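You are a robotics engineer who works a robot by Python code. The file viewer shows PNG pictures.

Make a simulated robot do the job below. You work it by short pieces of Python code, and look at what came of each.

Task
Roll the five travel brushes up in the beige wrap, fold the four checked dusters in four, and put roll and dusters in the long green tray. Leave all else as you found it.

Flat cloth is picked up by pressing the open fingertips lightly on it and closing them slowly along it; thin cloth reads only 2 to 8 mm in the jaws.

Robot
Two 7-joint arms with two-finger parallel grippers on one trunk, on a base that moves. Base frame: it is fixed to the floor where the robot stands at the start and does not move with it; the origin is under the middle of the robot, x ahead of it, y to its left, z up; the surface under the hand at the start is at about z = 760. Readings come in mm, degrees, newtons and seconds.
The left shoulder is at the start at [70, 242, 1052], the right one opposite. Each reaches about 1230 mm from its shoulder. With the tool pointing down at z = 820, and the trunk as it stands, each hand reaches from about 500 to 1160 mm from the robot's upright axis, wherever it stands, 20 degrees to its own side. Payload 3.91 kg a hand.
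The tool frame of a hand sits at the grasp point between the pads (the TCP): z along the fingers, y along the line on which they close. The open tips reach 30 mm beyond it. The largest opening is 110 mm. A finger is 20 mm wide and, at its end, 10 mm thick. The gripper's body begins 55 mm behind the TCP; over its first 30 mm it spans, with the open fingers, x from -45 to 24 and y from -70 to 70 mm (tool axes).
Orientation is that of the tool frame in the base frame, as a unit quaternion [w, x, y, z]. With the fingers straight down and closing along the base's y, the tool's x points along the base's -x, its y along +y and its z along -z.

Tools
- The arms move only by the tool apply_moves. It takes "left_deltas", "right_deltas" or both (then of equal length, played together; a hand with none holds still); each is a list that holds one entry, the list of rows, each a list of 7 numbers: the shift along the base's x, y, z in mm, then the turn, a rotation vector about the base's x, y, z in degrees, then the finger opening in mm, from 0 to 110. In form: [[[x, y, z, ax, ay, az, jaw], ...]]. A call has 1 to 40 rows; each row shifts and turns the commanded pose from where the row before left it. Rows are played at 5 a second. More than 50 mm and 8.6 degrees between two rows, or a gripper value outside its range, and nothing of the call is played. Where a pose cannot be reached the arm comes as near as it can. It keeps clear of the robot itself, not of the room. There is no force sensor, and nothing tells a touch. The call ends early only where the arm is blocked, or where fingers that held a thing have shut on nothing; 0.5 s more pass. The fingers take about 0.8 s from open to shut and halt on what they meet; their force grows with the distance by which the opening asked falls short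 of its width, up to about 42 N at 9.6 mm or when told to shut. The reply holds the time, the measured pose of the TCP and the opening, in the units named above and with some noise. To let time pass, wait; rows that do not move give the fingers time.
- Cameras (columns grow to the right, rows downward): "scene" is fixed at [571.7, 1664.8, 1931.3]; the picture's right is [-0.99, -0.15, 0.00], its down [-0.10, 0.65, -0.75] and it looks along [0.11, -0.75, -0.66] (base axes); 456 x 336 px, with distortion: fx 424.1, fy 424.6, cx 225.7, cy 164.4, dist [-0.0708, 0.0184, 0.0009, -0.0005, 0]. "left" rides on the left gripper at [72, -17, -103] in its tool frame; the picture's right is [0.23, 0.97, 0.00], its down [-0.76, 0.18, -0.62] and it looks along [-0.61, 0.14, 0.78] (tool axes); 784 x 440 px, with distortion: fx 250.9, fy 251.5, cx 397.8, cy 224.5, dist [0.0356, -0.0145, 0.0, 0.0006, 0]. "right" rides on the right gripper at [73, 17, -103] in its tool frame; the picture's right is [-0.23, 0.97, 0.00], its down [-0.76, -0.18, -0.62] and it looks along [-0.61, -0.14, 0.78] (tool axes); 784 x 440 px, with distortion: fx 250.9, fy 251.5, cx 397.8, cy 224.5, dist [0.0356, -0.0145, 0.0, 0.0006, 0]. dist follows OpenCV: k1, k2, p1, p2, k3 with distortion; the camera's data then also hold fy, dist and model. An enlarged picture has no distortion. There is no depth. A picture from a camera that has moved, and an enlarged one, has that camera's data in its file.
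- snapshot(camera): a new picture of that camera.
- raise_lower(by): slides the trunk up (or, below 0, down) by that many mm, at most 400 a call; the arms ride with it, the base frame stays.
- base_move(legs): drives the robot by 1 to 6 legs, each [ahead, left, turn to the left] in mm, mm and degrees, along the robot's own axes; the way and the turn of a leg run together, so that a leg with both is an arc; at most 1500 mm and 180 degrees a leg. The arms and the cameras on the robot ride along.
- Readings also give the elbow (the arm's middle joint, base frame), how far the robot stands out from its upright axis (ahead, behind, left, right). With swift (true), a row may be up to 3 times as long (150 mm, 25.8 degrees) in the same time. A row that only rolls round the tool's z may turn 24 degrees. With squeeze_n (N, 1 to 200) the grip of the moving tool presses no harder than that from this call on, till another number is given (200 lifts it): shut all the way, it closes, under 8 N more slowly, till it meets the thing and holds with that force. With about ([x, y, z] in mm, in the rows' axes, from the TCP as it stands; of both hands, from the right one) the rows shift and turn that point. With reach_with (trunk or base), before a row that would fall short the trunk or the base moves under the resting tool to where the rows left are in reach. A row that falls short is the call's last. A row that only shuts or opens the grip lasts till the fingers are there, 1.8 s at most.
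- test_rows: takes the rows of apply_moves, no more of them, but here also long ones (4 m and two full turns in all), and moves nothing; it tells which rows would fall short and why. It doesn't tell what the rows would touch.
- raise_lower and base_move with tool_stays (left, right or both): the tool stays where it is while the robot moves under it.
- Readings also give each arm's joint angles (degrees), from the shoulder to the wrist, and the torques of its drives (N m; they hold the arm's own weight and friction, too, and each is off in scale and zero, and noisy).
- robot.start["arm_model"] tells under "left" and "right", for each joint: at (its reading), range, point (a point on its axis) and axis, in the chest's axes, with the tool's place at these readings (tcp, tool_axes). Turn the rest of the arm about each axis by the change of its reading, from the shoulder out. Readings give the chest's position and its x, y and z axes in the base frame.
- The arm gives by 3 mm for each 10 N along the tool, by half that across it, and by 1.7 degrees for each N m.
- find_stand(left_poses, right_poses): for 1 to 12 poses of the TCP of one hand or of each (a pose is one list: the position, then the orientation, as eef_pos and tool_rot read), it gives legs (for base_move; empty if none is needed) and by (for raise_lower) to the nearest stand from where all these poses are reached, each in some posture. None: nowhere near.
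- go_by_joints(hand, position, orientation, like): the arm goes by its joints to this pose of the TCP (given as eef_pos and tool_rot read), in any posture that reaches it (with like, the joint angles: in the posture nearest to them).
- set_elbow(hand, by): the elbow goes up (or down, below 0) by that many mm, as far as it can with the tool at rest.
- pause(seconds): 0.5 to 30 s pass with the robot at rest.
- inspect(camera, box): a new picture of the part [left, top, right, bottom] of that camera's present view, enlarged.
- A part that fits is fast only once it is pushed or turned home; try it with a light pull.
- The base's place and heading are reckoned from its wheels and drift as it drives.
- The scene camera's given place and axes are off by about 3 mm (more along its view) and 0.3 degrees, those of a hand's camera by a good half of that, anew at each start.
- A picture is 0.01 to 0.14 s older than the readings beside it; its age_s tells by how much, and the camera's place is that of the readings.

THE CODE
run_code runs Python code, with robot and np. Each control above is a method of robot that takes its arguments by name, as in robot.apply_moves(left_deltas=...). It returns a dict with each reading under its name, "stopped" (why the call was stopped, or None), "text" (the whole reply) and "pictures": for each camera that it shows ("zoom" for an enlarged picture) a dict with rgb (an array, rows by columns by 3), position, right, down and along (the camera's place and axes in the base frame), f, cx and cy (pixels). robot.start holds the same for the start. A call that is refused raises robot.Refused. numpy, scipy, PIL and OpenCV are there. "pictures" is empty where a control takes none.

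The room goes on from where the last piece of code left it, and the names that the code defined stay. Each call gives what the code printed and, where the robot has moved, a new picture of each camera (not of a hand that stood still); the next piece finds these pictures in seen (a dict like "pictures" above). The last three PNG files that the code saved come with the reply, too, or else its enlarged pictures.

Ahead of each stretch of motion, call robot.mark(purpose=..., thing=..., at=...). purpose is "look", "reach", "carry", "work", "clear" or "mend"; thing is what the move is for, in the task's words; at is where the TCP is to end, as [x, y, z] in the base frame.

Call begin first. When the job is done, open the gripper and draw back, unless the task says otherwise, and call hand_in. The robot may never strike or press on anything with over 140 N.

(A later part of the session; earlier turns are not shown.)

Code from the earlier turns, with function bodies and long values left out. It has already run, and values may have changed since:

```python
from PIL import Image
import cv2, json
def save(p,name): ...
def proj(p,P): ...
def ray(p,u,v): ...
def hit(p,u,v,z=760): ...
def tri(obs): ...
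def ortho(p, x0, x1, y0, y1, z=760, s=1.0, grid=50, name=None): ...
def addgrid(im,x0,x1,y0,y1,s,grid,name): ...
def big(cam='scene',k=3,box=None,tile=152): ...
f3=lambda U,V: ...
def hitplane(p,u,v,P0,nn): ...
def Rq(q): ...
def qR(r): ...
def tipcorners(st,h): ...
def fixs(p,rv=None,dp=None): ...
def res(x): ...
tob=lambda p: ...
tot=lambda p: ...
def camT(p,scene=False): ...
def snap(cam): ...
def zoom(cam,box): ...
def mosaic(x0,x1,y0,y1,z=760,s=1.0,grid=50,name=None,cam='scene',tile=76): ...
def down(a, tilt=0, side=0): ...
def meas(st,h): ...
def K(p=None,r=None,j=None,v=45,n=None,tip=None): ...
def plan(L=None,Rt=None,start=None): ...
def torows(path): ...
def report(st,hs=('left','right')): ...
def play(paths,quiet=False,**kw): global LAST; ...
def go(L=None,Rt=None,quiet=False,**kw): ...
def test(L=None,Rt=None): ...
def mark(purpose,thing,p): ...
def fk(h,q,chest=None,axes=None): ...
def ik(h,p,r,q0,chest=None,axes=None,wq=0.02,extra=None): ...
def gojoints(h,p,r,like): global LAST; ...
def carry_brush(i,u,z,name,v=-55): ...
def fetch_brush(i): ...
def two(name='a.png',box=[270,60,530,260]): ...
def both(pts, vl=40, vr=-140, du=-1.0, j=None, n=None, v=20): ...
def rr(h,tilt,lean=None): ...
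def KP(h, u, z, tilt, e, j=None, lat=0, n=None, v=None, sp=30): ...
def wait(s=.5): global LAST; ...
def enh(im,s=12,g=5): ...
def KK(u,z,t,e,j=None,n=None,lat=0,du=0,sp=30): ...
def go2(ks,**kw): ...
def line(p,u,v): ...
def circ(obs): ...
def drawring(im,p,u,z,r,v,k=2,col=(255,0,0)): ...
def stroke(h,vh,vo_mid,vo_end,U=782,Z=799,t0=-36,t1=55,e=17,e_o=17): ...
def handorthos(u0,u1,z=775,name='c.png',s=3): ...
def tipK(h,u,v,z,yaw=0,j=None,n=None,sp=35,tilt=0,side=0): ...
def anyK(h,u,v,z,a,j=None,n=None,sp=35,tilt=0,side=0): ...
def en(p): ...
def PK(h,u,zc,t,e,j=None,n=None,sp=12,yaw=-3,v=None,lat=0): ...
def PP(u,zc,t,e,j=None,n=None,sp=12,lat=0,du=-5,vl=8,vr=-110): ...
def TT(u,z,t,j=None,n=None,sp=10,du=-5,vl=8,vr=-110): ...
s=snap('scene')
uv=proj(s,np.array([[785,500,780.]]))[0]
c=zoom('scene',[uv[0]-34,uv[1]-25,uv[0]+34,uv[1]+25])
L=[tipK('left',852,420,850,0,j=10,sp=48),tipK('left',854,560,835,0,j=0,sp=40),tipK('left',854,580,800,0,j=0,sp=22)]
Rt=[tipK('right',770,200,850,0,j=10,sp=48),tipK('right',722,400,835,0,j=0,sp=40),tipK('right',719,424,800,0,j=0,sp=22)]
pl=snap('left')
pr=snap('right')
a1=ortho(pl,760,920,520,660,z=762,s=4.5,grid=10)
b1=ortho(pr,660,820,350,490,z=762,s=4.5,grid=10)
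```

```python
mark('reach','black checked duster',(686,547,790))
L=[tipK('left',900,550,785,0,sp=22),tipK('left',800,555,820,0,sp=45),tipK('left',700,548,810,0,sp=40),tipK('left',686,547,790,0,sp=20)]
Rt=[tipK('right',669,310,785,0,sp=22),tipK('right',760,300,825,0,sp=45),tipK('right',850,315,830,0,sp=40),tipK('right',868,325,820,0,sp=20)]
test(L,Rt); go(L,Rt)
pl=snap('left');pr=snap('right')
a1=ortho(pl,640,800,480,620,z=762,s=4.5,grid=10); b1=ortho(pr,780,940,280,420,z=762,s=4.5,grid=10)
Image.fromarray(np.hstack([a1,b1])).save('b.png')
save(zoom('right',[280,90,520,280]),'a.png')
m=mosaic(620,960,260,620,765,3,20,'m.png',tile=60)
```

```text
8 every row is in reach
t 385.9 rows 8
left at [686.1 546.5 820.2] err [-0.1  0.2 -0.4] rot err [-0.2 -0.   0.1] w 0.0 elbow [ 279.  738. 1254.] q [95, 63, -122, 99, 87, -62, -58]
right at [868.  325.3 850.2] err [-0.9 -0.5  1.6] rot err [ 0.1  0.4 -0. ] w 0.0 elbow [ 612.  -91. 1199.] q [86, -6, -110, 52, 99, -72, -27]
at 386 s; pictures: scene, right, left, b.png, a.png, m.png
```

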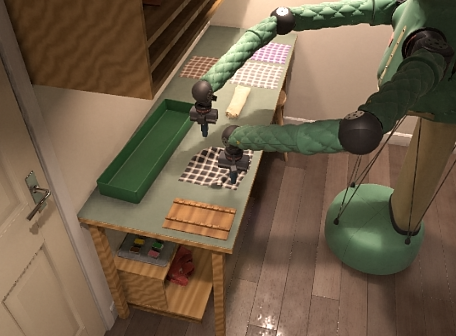

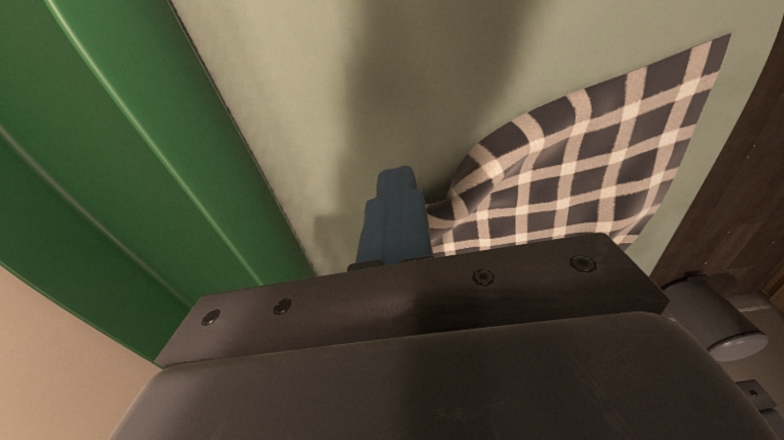

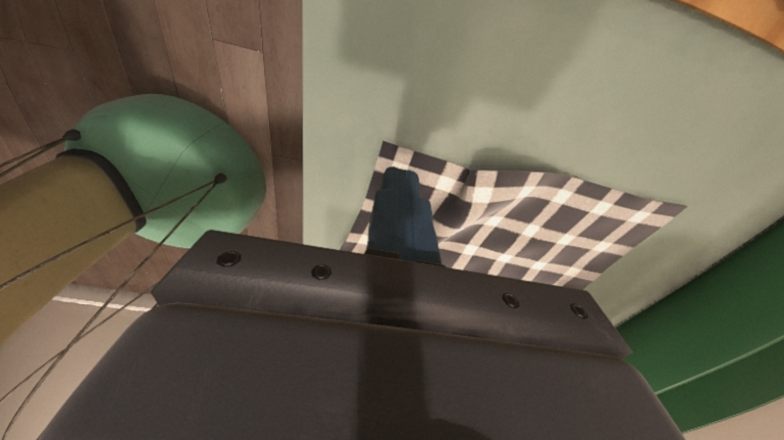

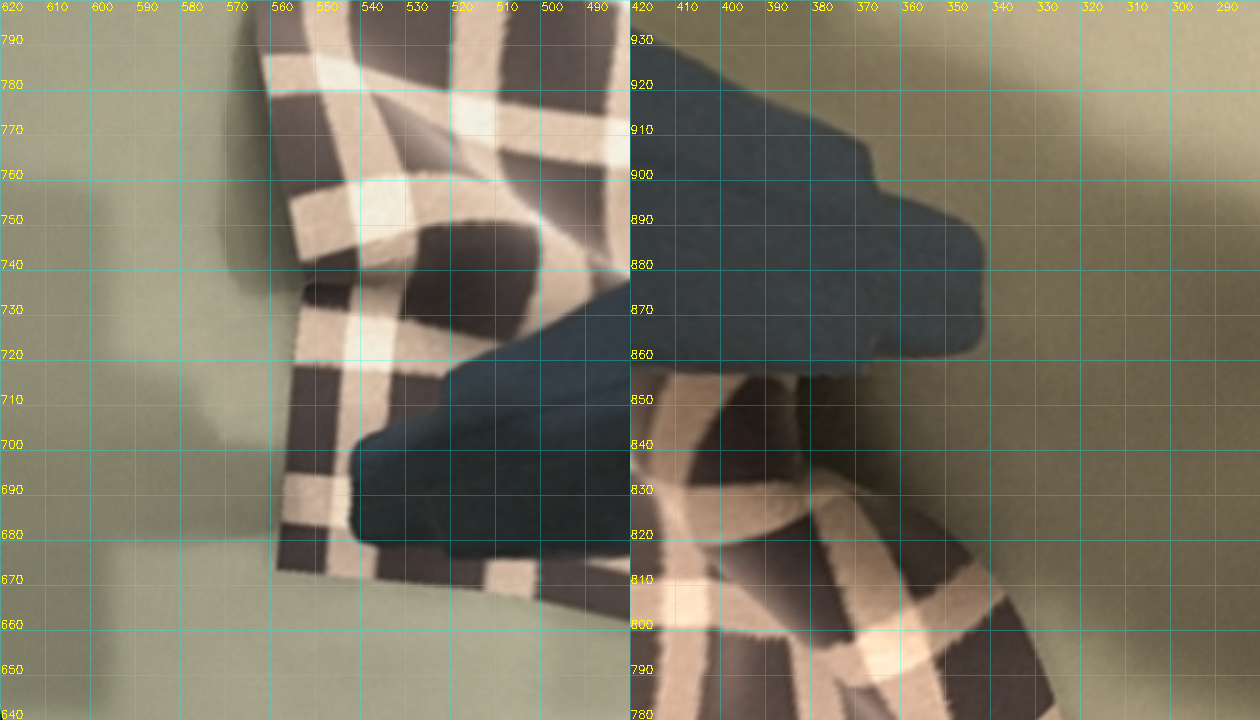

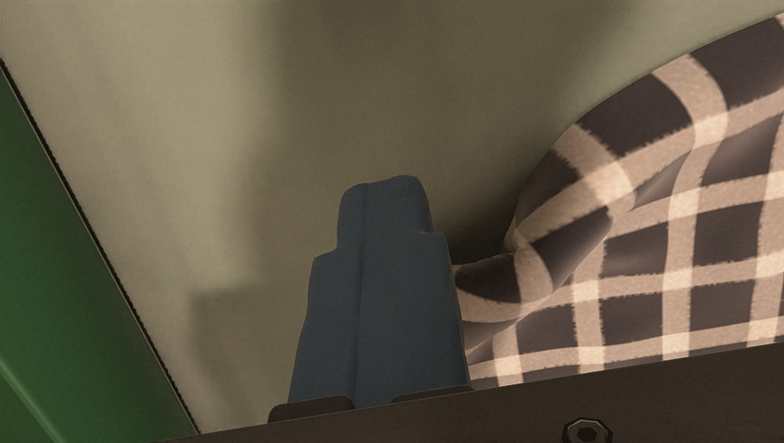

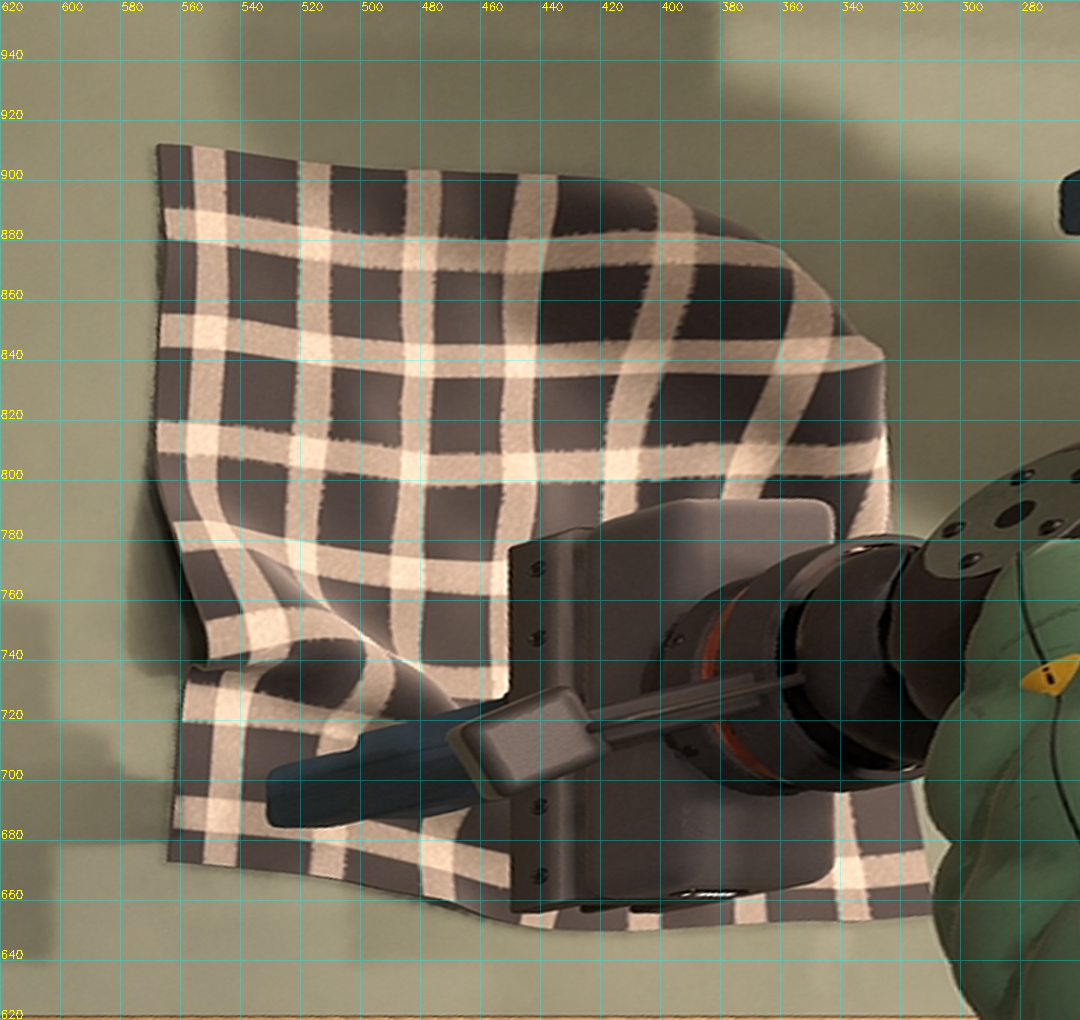

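```python
mark('work','black checked duster',(668,549,790))
go([tipK('left',686,545,759.7,0,sp=14),tipK('left',686,545,759.7,0,n=1),tipK('left',667,549,759.7,0,sp=9)],None,quiet=True)
mark('reach','black checked duster',(778,510,790))
L=[tipK('left',672,548,785,0,j=6,sp=18),tipK('left',750,518,805,0,j=34,sp=35),tipK('left',778,510,795,0,j=38,sp=20)]
Rt=[K(),tipK('right',800,355,815,0,j=34,sp=35),tipK('right',777,367,795,0,j=38,sp=20)]
go(L,Rt)
pl=snap('left');pr=snap('right')
a1=ortho(pl,640,920,450,590,z=761.5,s=3.5,grid=10); b1=ortho(pr,640,920,290,430,z=761.5,s=3.5,grid=10)
Image.fromarray(np.hstack([a1,b1])).save('b.png')
m=mosaic(620,960,260,620,761.5,3,20,'m.png',tile=60)
```

```text
t 390.2 rows 6
left at [777.3 509.1 825.9] err [-0.9 -0.2  0.3] rot err [-0.1 -0.2  0.1] w 39.1 elbow [ 359.  691. 1252.] q [93, 53, -119, 89, 92, -63, -60]
right at [777.2 366.8 826.4] err [-0.7 -1.   2.8] rot err [-0.2  0.2 -0. ] w 38.4 elbow [ 610.  -82. 1200.] q [86, -7, -112, 62, 96, -69, -15]
at 390 s; pictures: scene, right, left, b.png, m.png
```

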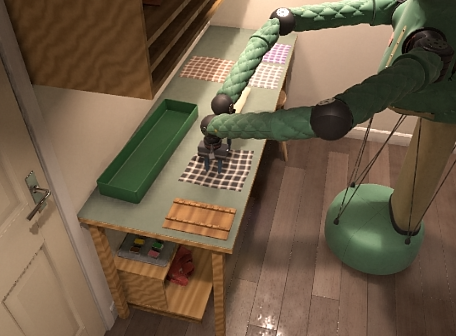

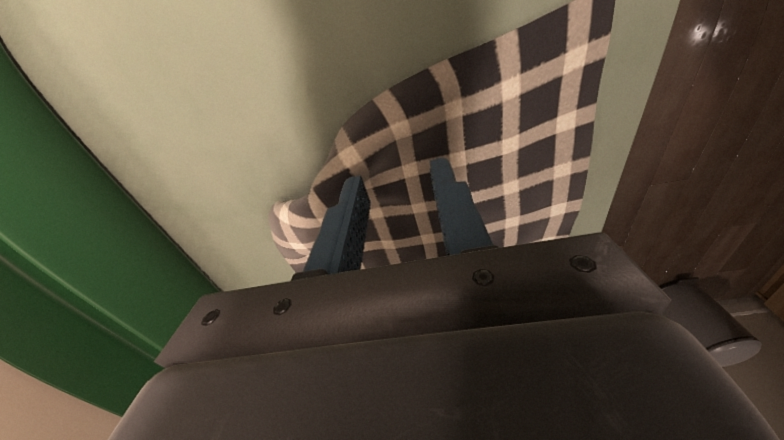

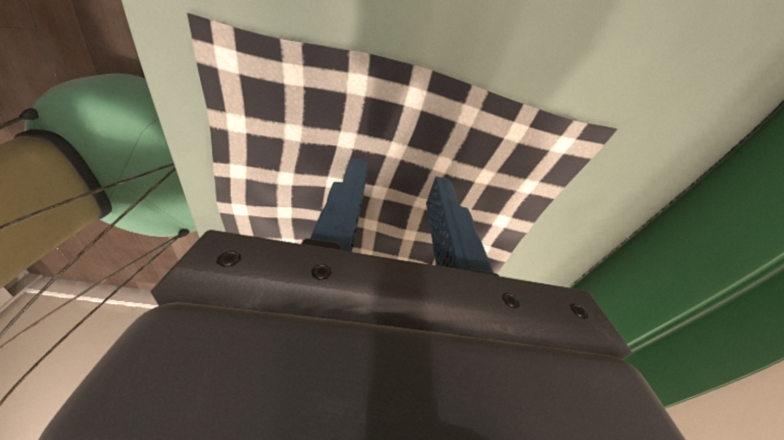

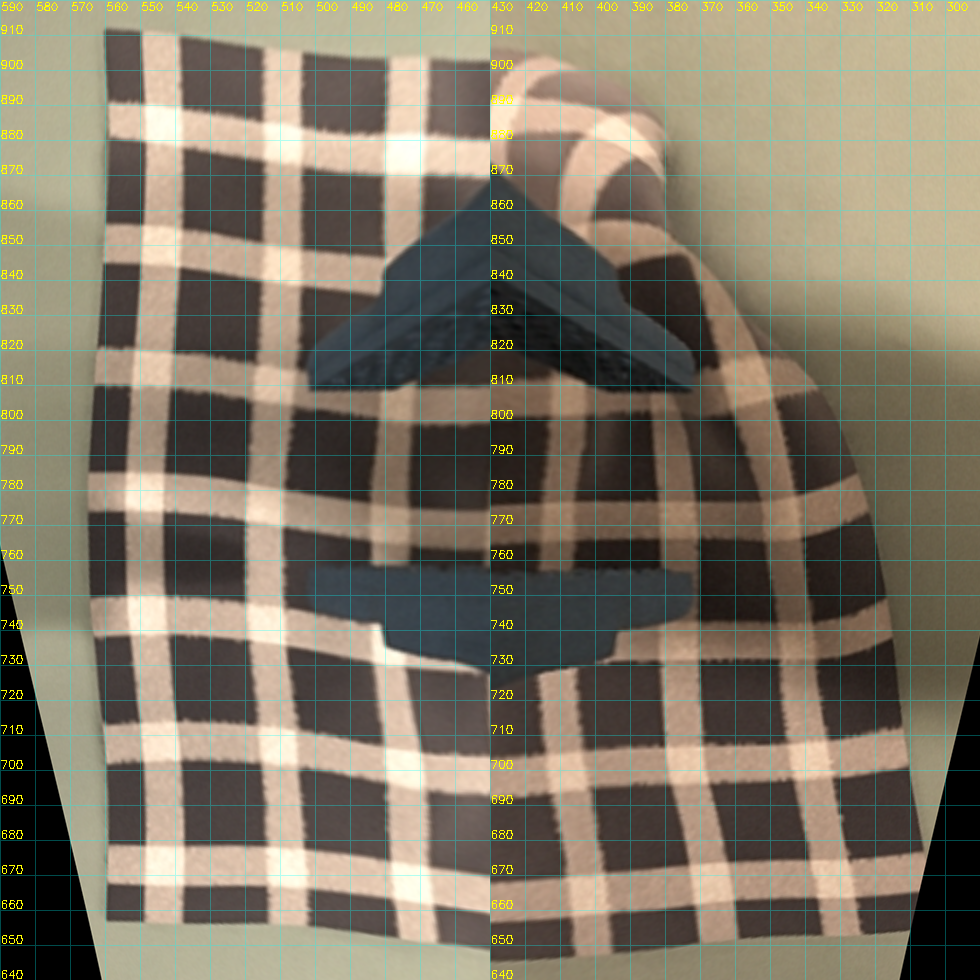

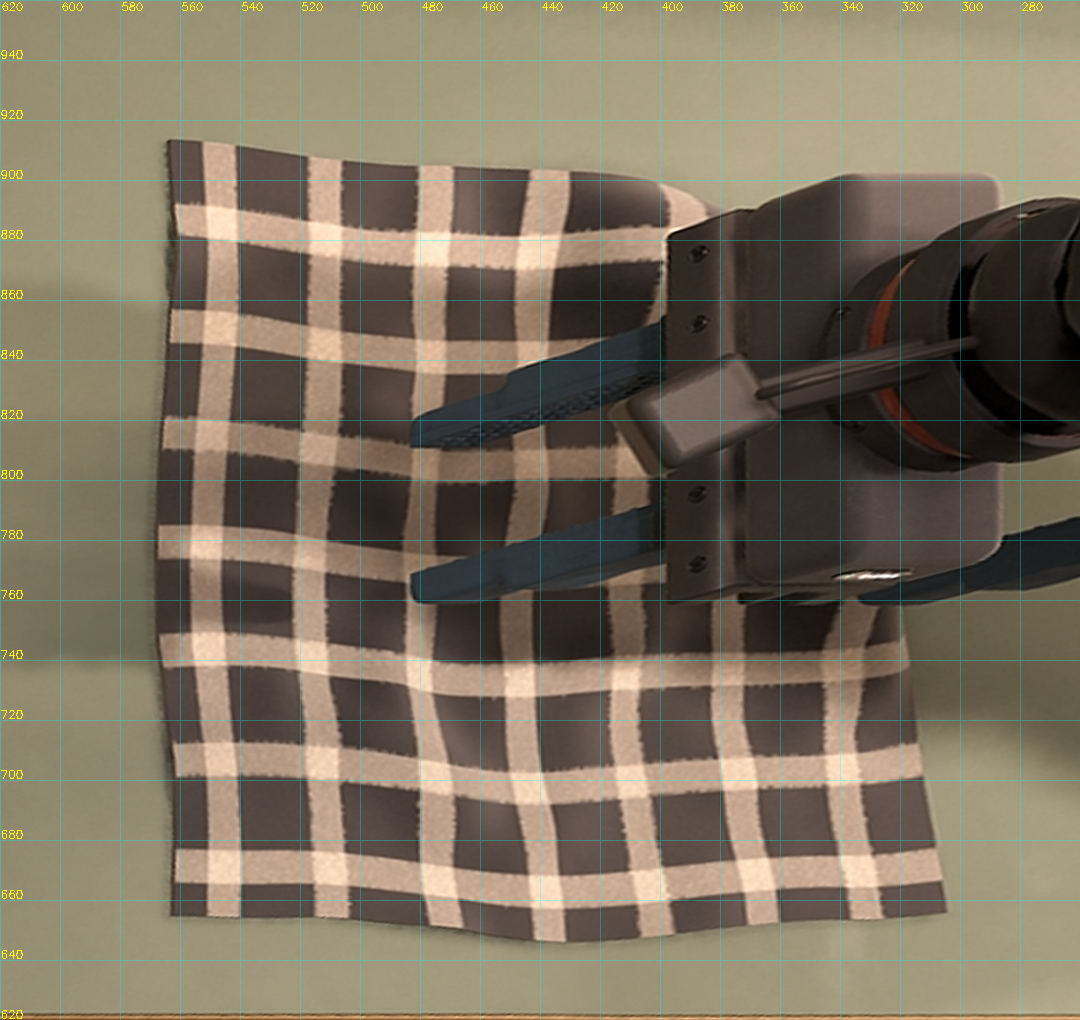

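```python
go([tipK('left',780.5,509,759.5,0,j=38,sp=12)],[tipK('right',778,373,759.5,0,j=38,sp=12)],quiet=True)
go([K(j=1,n=9)],[K(j=1,n=9)])
two('a.png')
mark('work','black checked duster',(830,509,925))
L=[tipK('left',783,509,785,0,sp=14),tipK('left',805,509,850,0,sp=25),tipK('left',835,509,893,0,sp=22)]
Rt=[tipK('right',781,373,785,0,sp=14),tipK('right',804,373,850,0,sp=25),tipK('right',835,373,893,0,sp=22)]
test(L,Rt); go(L,Rt)
s=snap('scene'); uv=proj(s,np.array([[830,440,830.]]))[0]
c=zoom('scene',[uv[0]-45,uv[1]-33,uv[0]+45,uv[1]+33]); Image.fromarray(cv2.resize(c['rgb'],None,fx=2.2,fy=2.2,interpolation=cv2.INTER_CUBIC)).save('c.png')
```

```text
t 416.1 rows 9
left at [780.3 508.3 790.9] err [-0.4 -0.   0.8] rot err [-0.   0.2  0.1] w 2.0 elbow [ 371.  682. 1235.] q [90, 51, -120, 86, 92, -60, -61]
right at [777.8 372.7 791.6] err [-1.1 -1.1  3.5] rot err [0.2 0.4 0.2] w 2.0 elbow [ 603.  -70. 1174.] q [83, -9, -112, 59, 95, -68, -17]
8 every row is in reach
t 418.1 rows 8
left at [835.1 507.8 923.9] err [-0.1 -0.5  0.3] rot err [-0.   0.2  0.1] w 2.0 elbow [ 380.  674. 1286.] q [98, 50, -116, 84, 97, -71, -64]
right at [835.6 372.5 924.5] err [-0.3 -1.3  2.9] rot err [0.1 0.5 0.3] w 2.0 elbow [ 609.  -71. 1244.] q [90, -8, -108, 56, 101, -75, -22]
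at 418 s; pictures: scene, right, left, a.png, c.png
```

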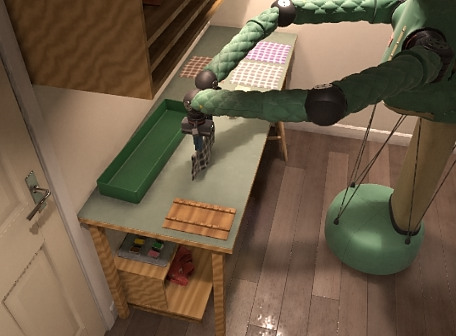

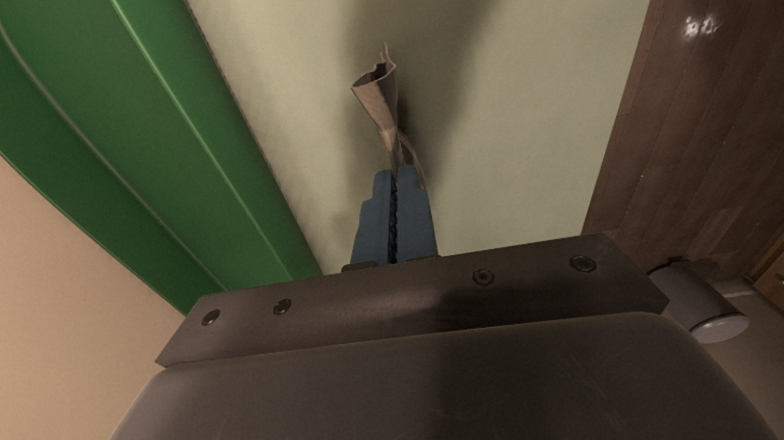

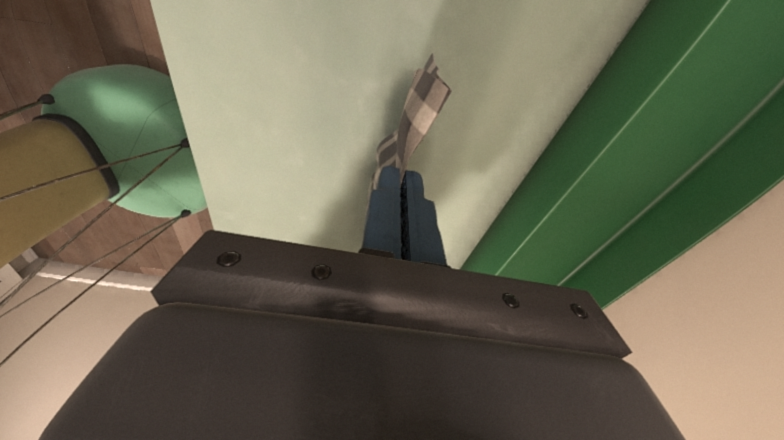

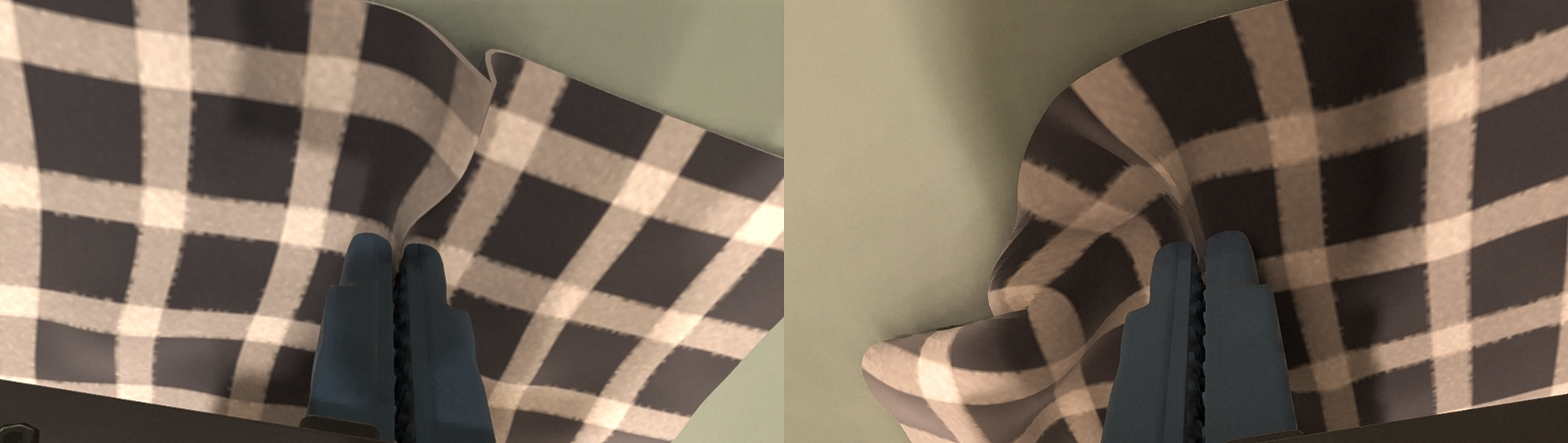

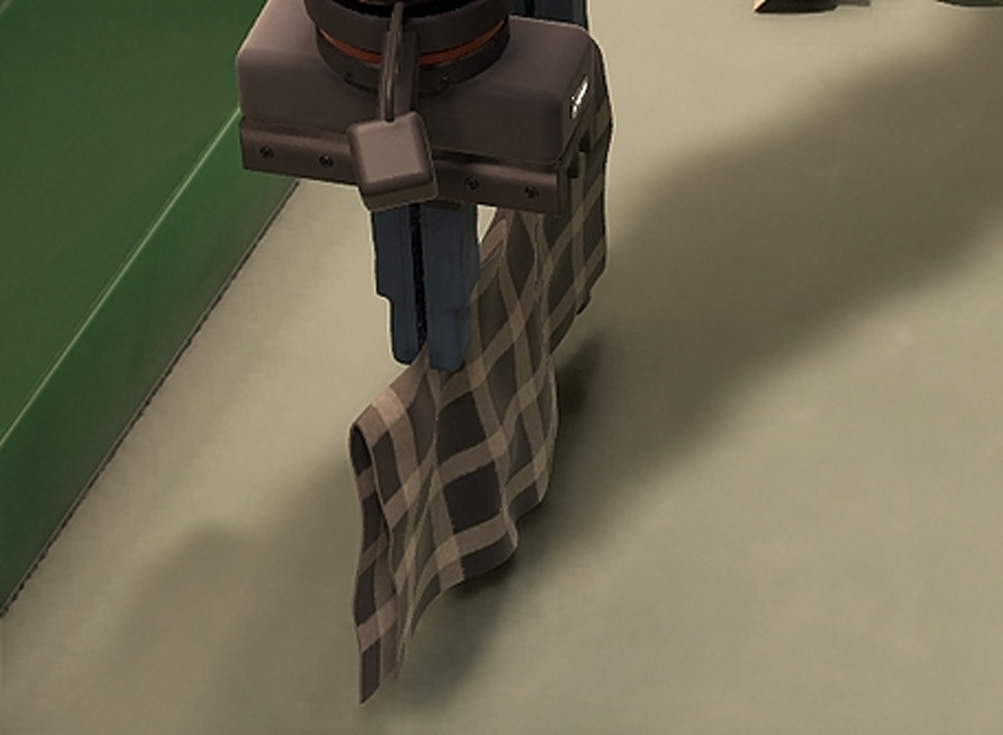

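```python
mark('work','black checked duster',(675,509,794))
pp=[(803,876,-3,16),(765,850,-10,20),(725,812,-18,20),(697,779,-26,16),(688,768,-30,8)]
L=[tipK('left',u,509,z,0,tilt=t,sp=s) for u,z,t,s in pp]
Rt=[tipK('right',u,373,z,0,tilt=t,sp=s) for u,z,t,s in pp]
test(L,Rt); go(L,Rt)
two('a.png',box=[200,0,600,280])
m=mosaic(620,900,280,600,765,3,20,'m.png',tile=60)
```

```text
13 every row is in reach
t 422.0 rows 13
left at [672.7 507.8 794.2] err [-0.5 -0.5 -0.4] rot err [-0.3  0.1  0.2] w 2.0 elbow [ 225.  759. 1222.] q [88, 69, -120, 112, 45, -41, -28]
right at [672.6 372.8 796.9] err [-1.3 -1.   4.3] rot err [0.1 0.1 0.1] w 2.0 elbow [ 607.  -67. 1218.] q [88, -9, -120, 85, 59, -69, 24]
at 422 s; pictures: scene, right, left, a.png, m.png
```

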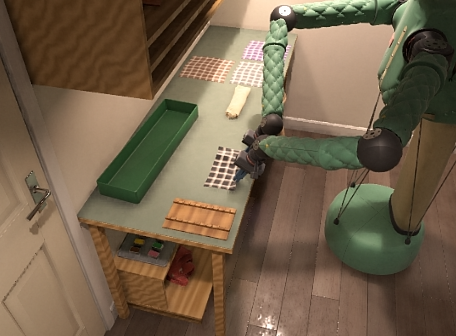

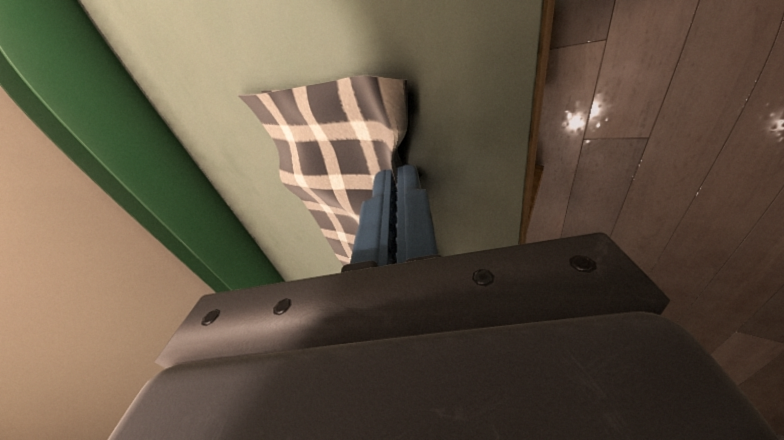

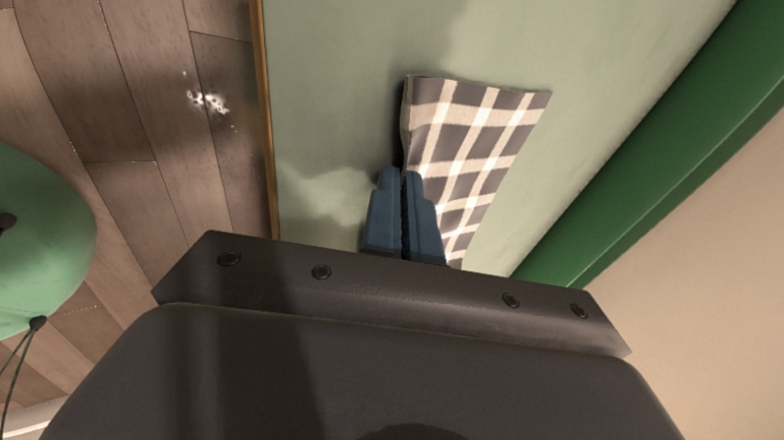

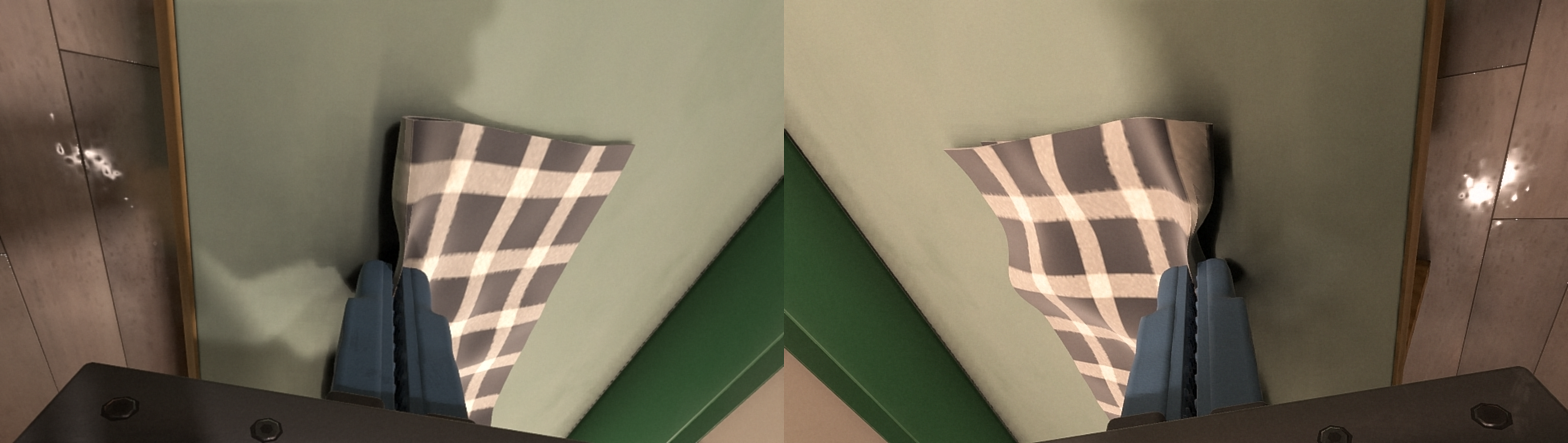

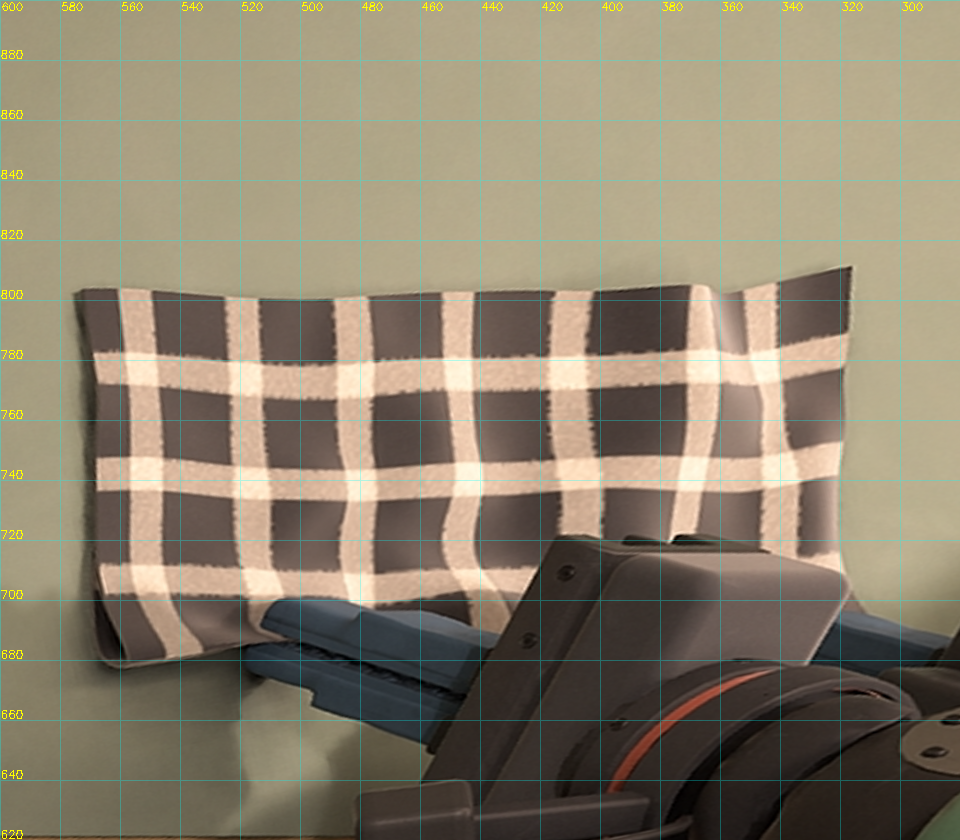

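```python
mark('clear','black checked duster',(660,509,820))
L=[tipK('left',686,509,771,0,tilt=-30,j=13,n=2),tipK('left',668,507,797,0,tilt=-27,j=18,sp=18)]
Rt=[tipK('right',686,373,772,0,tilt=-30,j=13,n=2),tipK('right',668,365,797,0,tilt=-27,j=18,sp=18)]
go(L,Rt,quiet=True)
mark('reach','black checked duster',(735,444,792))
L=[anyK('left',700,490,815,125,j=30,tilt=-10),anyK('left',733,446,800,180,j=40)]
Rt=[tipK('right',700,220,845,0,tilt=-12,j=30,sp=48),tipK('right',760,-60,860,0,j=38,sp=48)]
test(L,Rt); go(L,Rt)
pl=snap('left')
a1=ortho(pl,650,830,290,600,z=763,s=3.5,grid=10,name='b.png')
m=mosaic(640,860,280,600,765,3.4,20,'m.png',tile=60)
```

```text
13 every row is in reach
t 427.7 rows 13
left at [732.6 445.3 830.6] err [-0.6  0.   0. ] rot err [-0.2  0.1  0. ] w 39.1 elbow [ 345.  701. 1233.] q [89, 55, -114, 98, 86, -66, 39]
right at [760.  -59.9 891.3] err [-0.9 -0.7  2.7] rot err [ 0.1  0.3 -0. ] w 38.1 elbow [ 571. -487. 1285.] q [96, 37, -116, 104, 89, -67, -18]
at 428 s; pictures: scene, right, left, b.png, m.png
```

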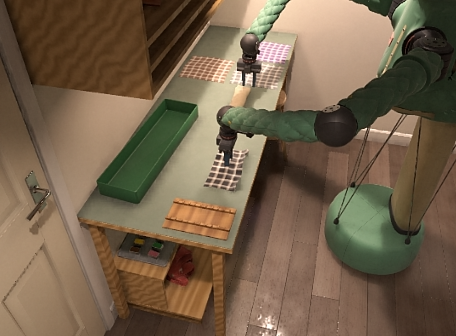

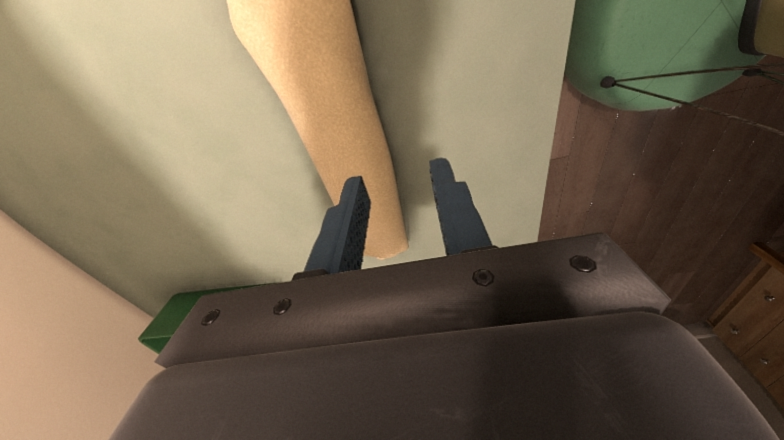

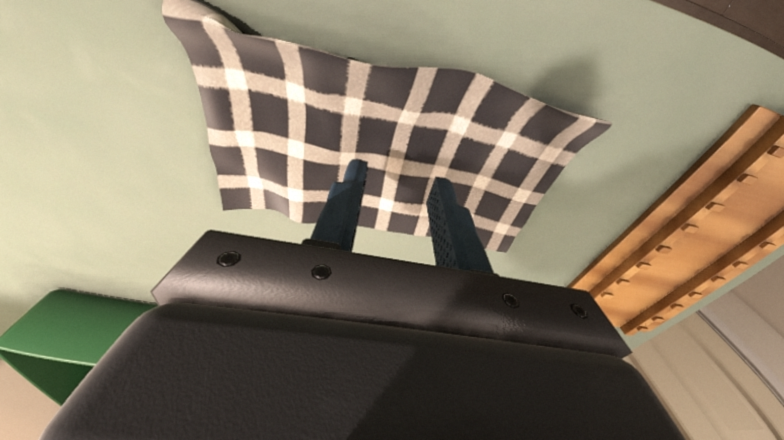

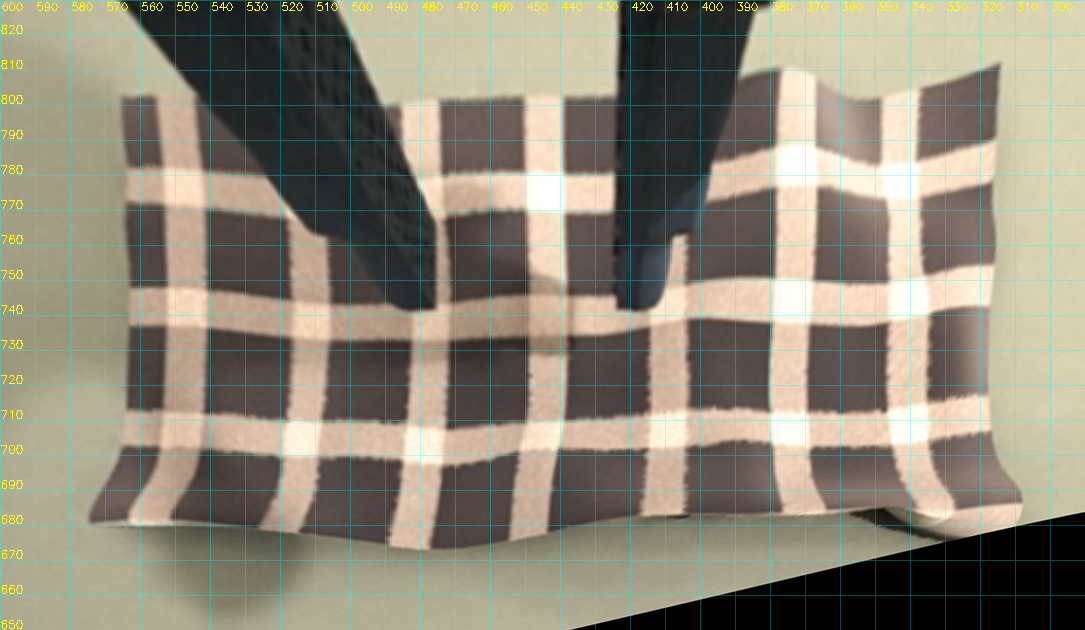

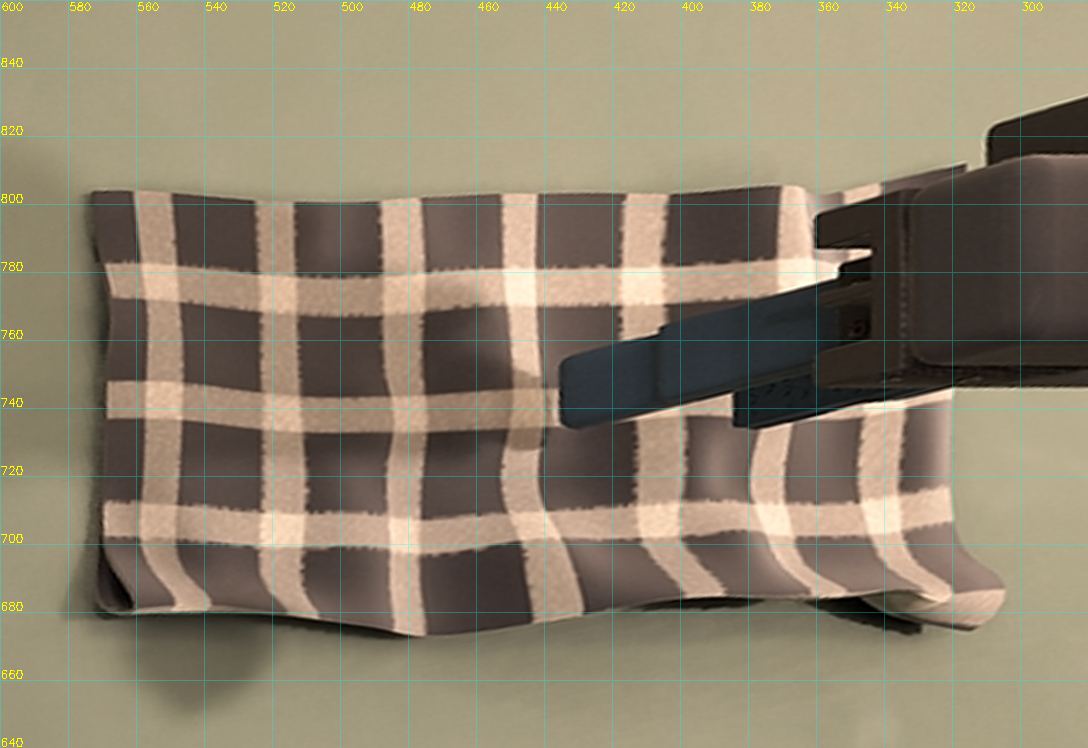

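```python
go([anyK('left',737,441,760.3,180,j=40,sp=13)],None)
go([K(j=1,n=10)],None)
save(zoom('left',[230,40,570,280]),'a.png')
mark('work','black checked duster',(737,470,925))
go([anyK('left',737,441,800,180,sp=14)],None)
s=snap('scene'); uv=proj(s,np.array([[740,440,790.]]))[0]
c=zoom('scene',[uv[0]-45,uv[1]-33,uv[0]+45,uv[1]+33]); Image.fromarray(cv2.resize(c['rgb'],None,fx=2.2,fy=2.2,interpolation=cv2.INTER_CUBIC)).save('c.png')
```

```text
t 429.0 rows 4
left at [736.4 440.  791.7] err [-0.8 -0.3  0.8] rot err [-0.2  0.1  0. ] w 39.1 elbow [ 359.  690. 1217.] q [86, 53, -114, 96, 84, -63, 39]
t 442.7 rows 10
left at [736.5 439.7 791.8] err [-0.7 -0.6  0.9] rot err [-0.3 -0.1 -0.1] w 2.0 elbow [ 358.  691. 1215.] q [86, 53, -114, 96, 84, -63, 39]
t 443.8 rows 3
left at [736.5 439.9 830.5] err [-0.7 -0.4 -0.1] rot err [-0.3 -0.1 -0.1] w 2.0 elbow [ 349.  697. 1234.] q [89, 54, -114, 98, 86, -66, 39]
at 444 s; pictures: scene, left, a.png, c.png
```

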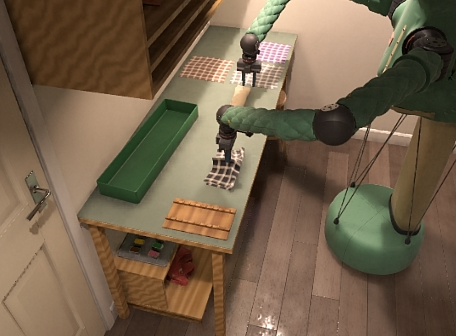

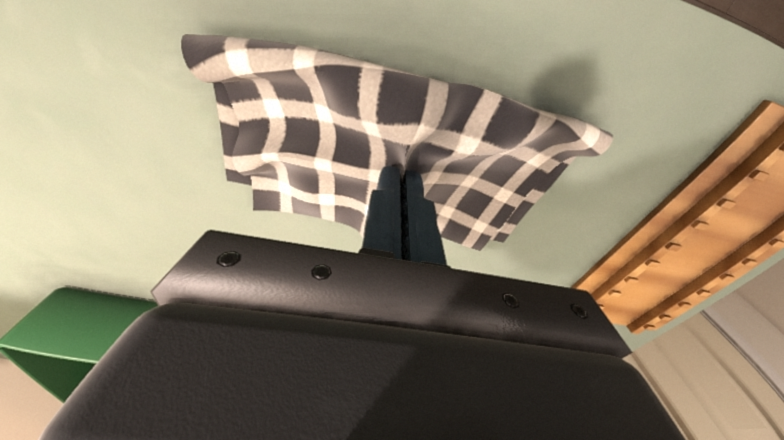

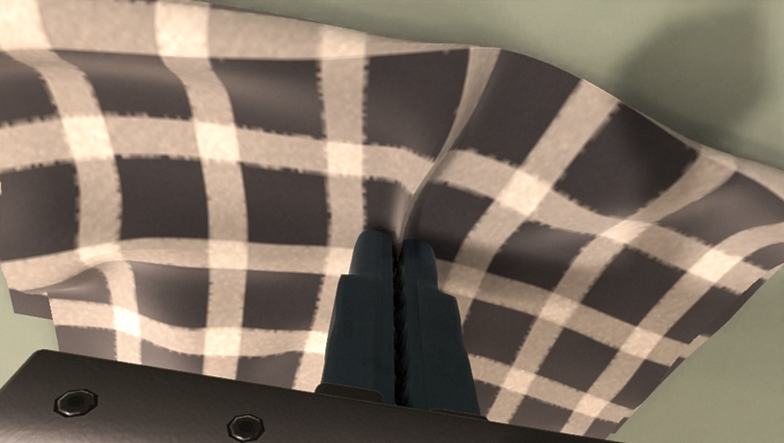

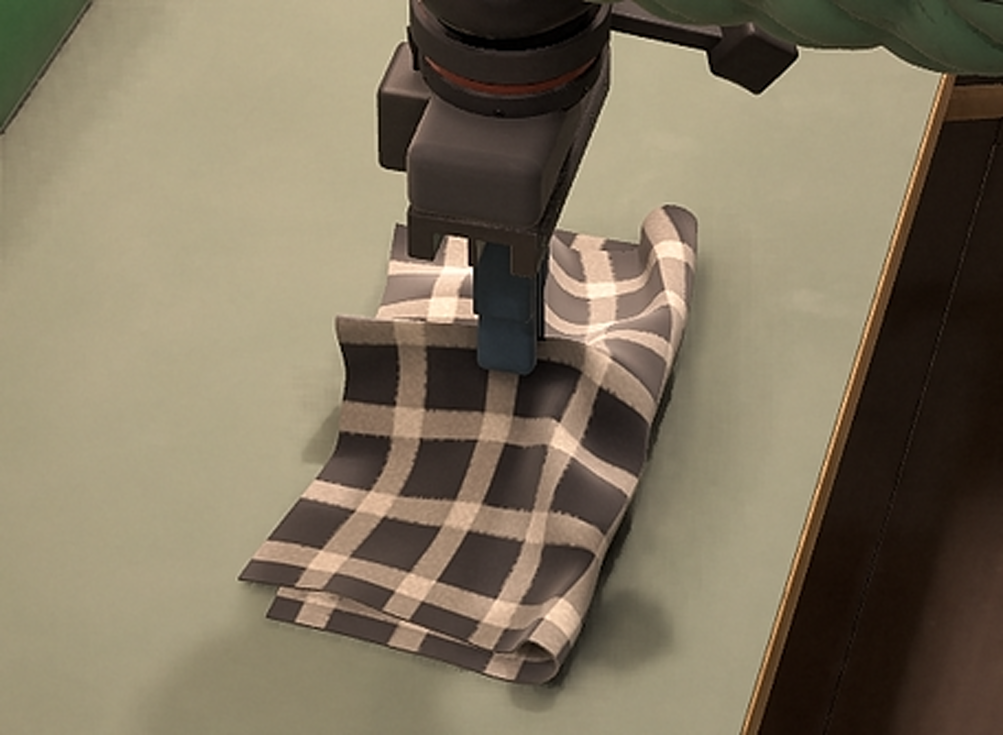

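```python
m=mosaic(640,860,280,600,761,3.4,10,'m.png',tile=50)
a1=ortho(snap('left'),650,830,290,600,z=761,s=3.5,grid=10,name='b.png')
```

```text
at 444 s; pictures: m.png, b.png
```

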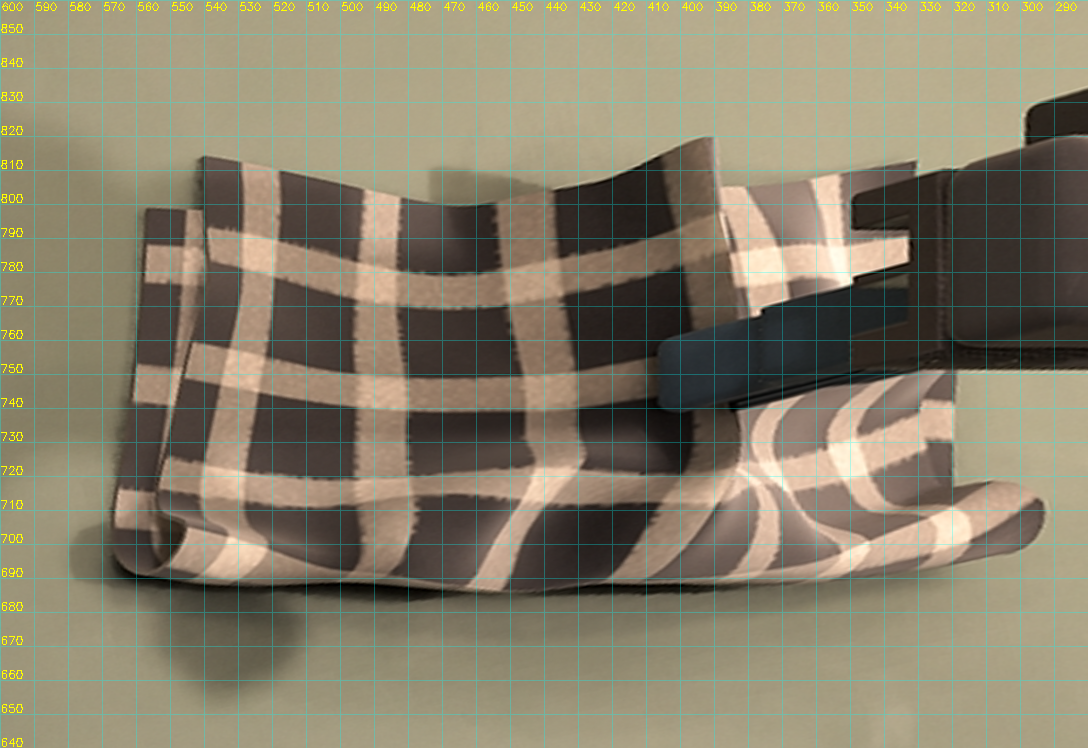

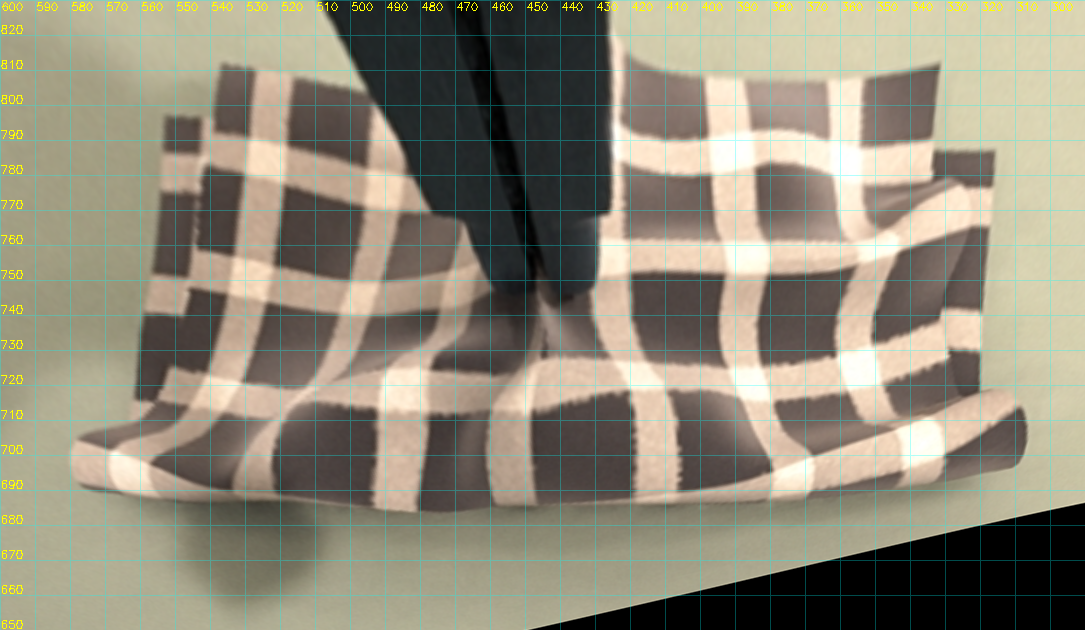

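```python
mark('mend','black checked duster',(713,441,794))
go([anyK('left',728,441,778,180,sp=12),anyK('left',712,441,764,180,sp=7),anyK('left',712,441,764.5,180,j=20,n=2),anyK('left',705,441,795,180,j=36,sp=15)],None)
m=mosaic(640,860,280,600,761,3.4,10,'m.png',tile=50)
a1=ortho(snap('left'),640,830,290,600,z=761,s=3.5,grid=10,name='b.png')
```

```text
t 446.6 rows 10
left at [704.4 439.6 826. ] err [-0.8 -0.7  0.4] rot err [-0.2  0.1 -0.2] w 36.4 elbow [ 330.  710. 1234.] q [90, 57, -115, 102, 84, -65, 41]
at 447 s; pictures: scene, left, m.png, b.png
```

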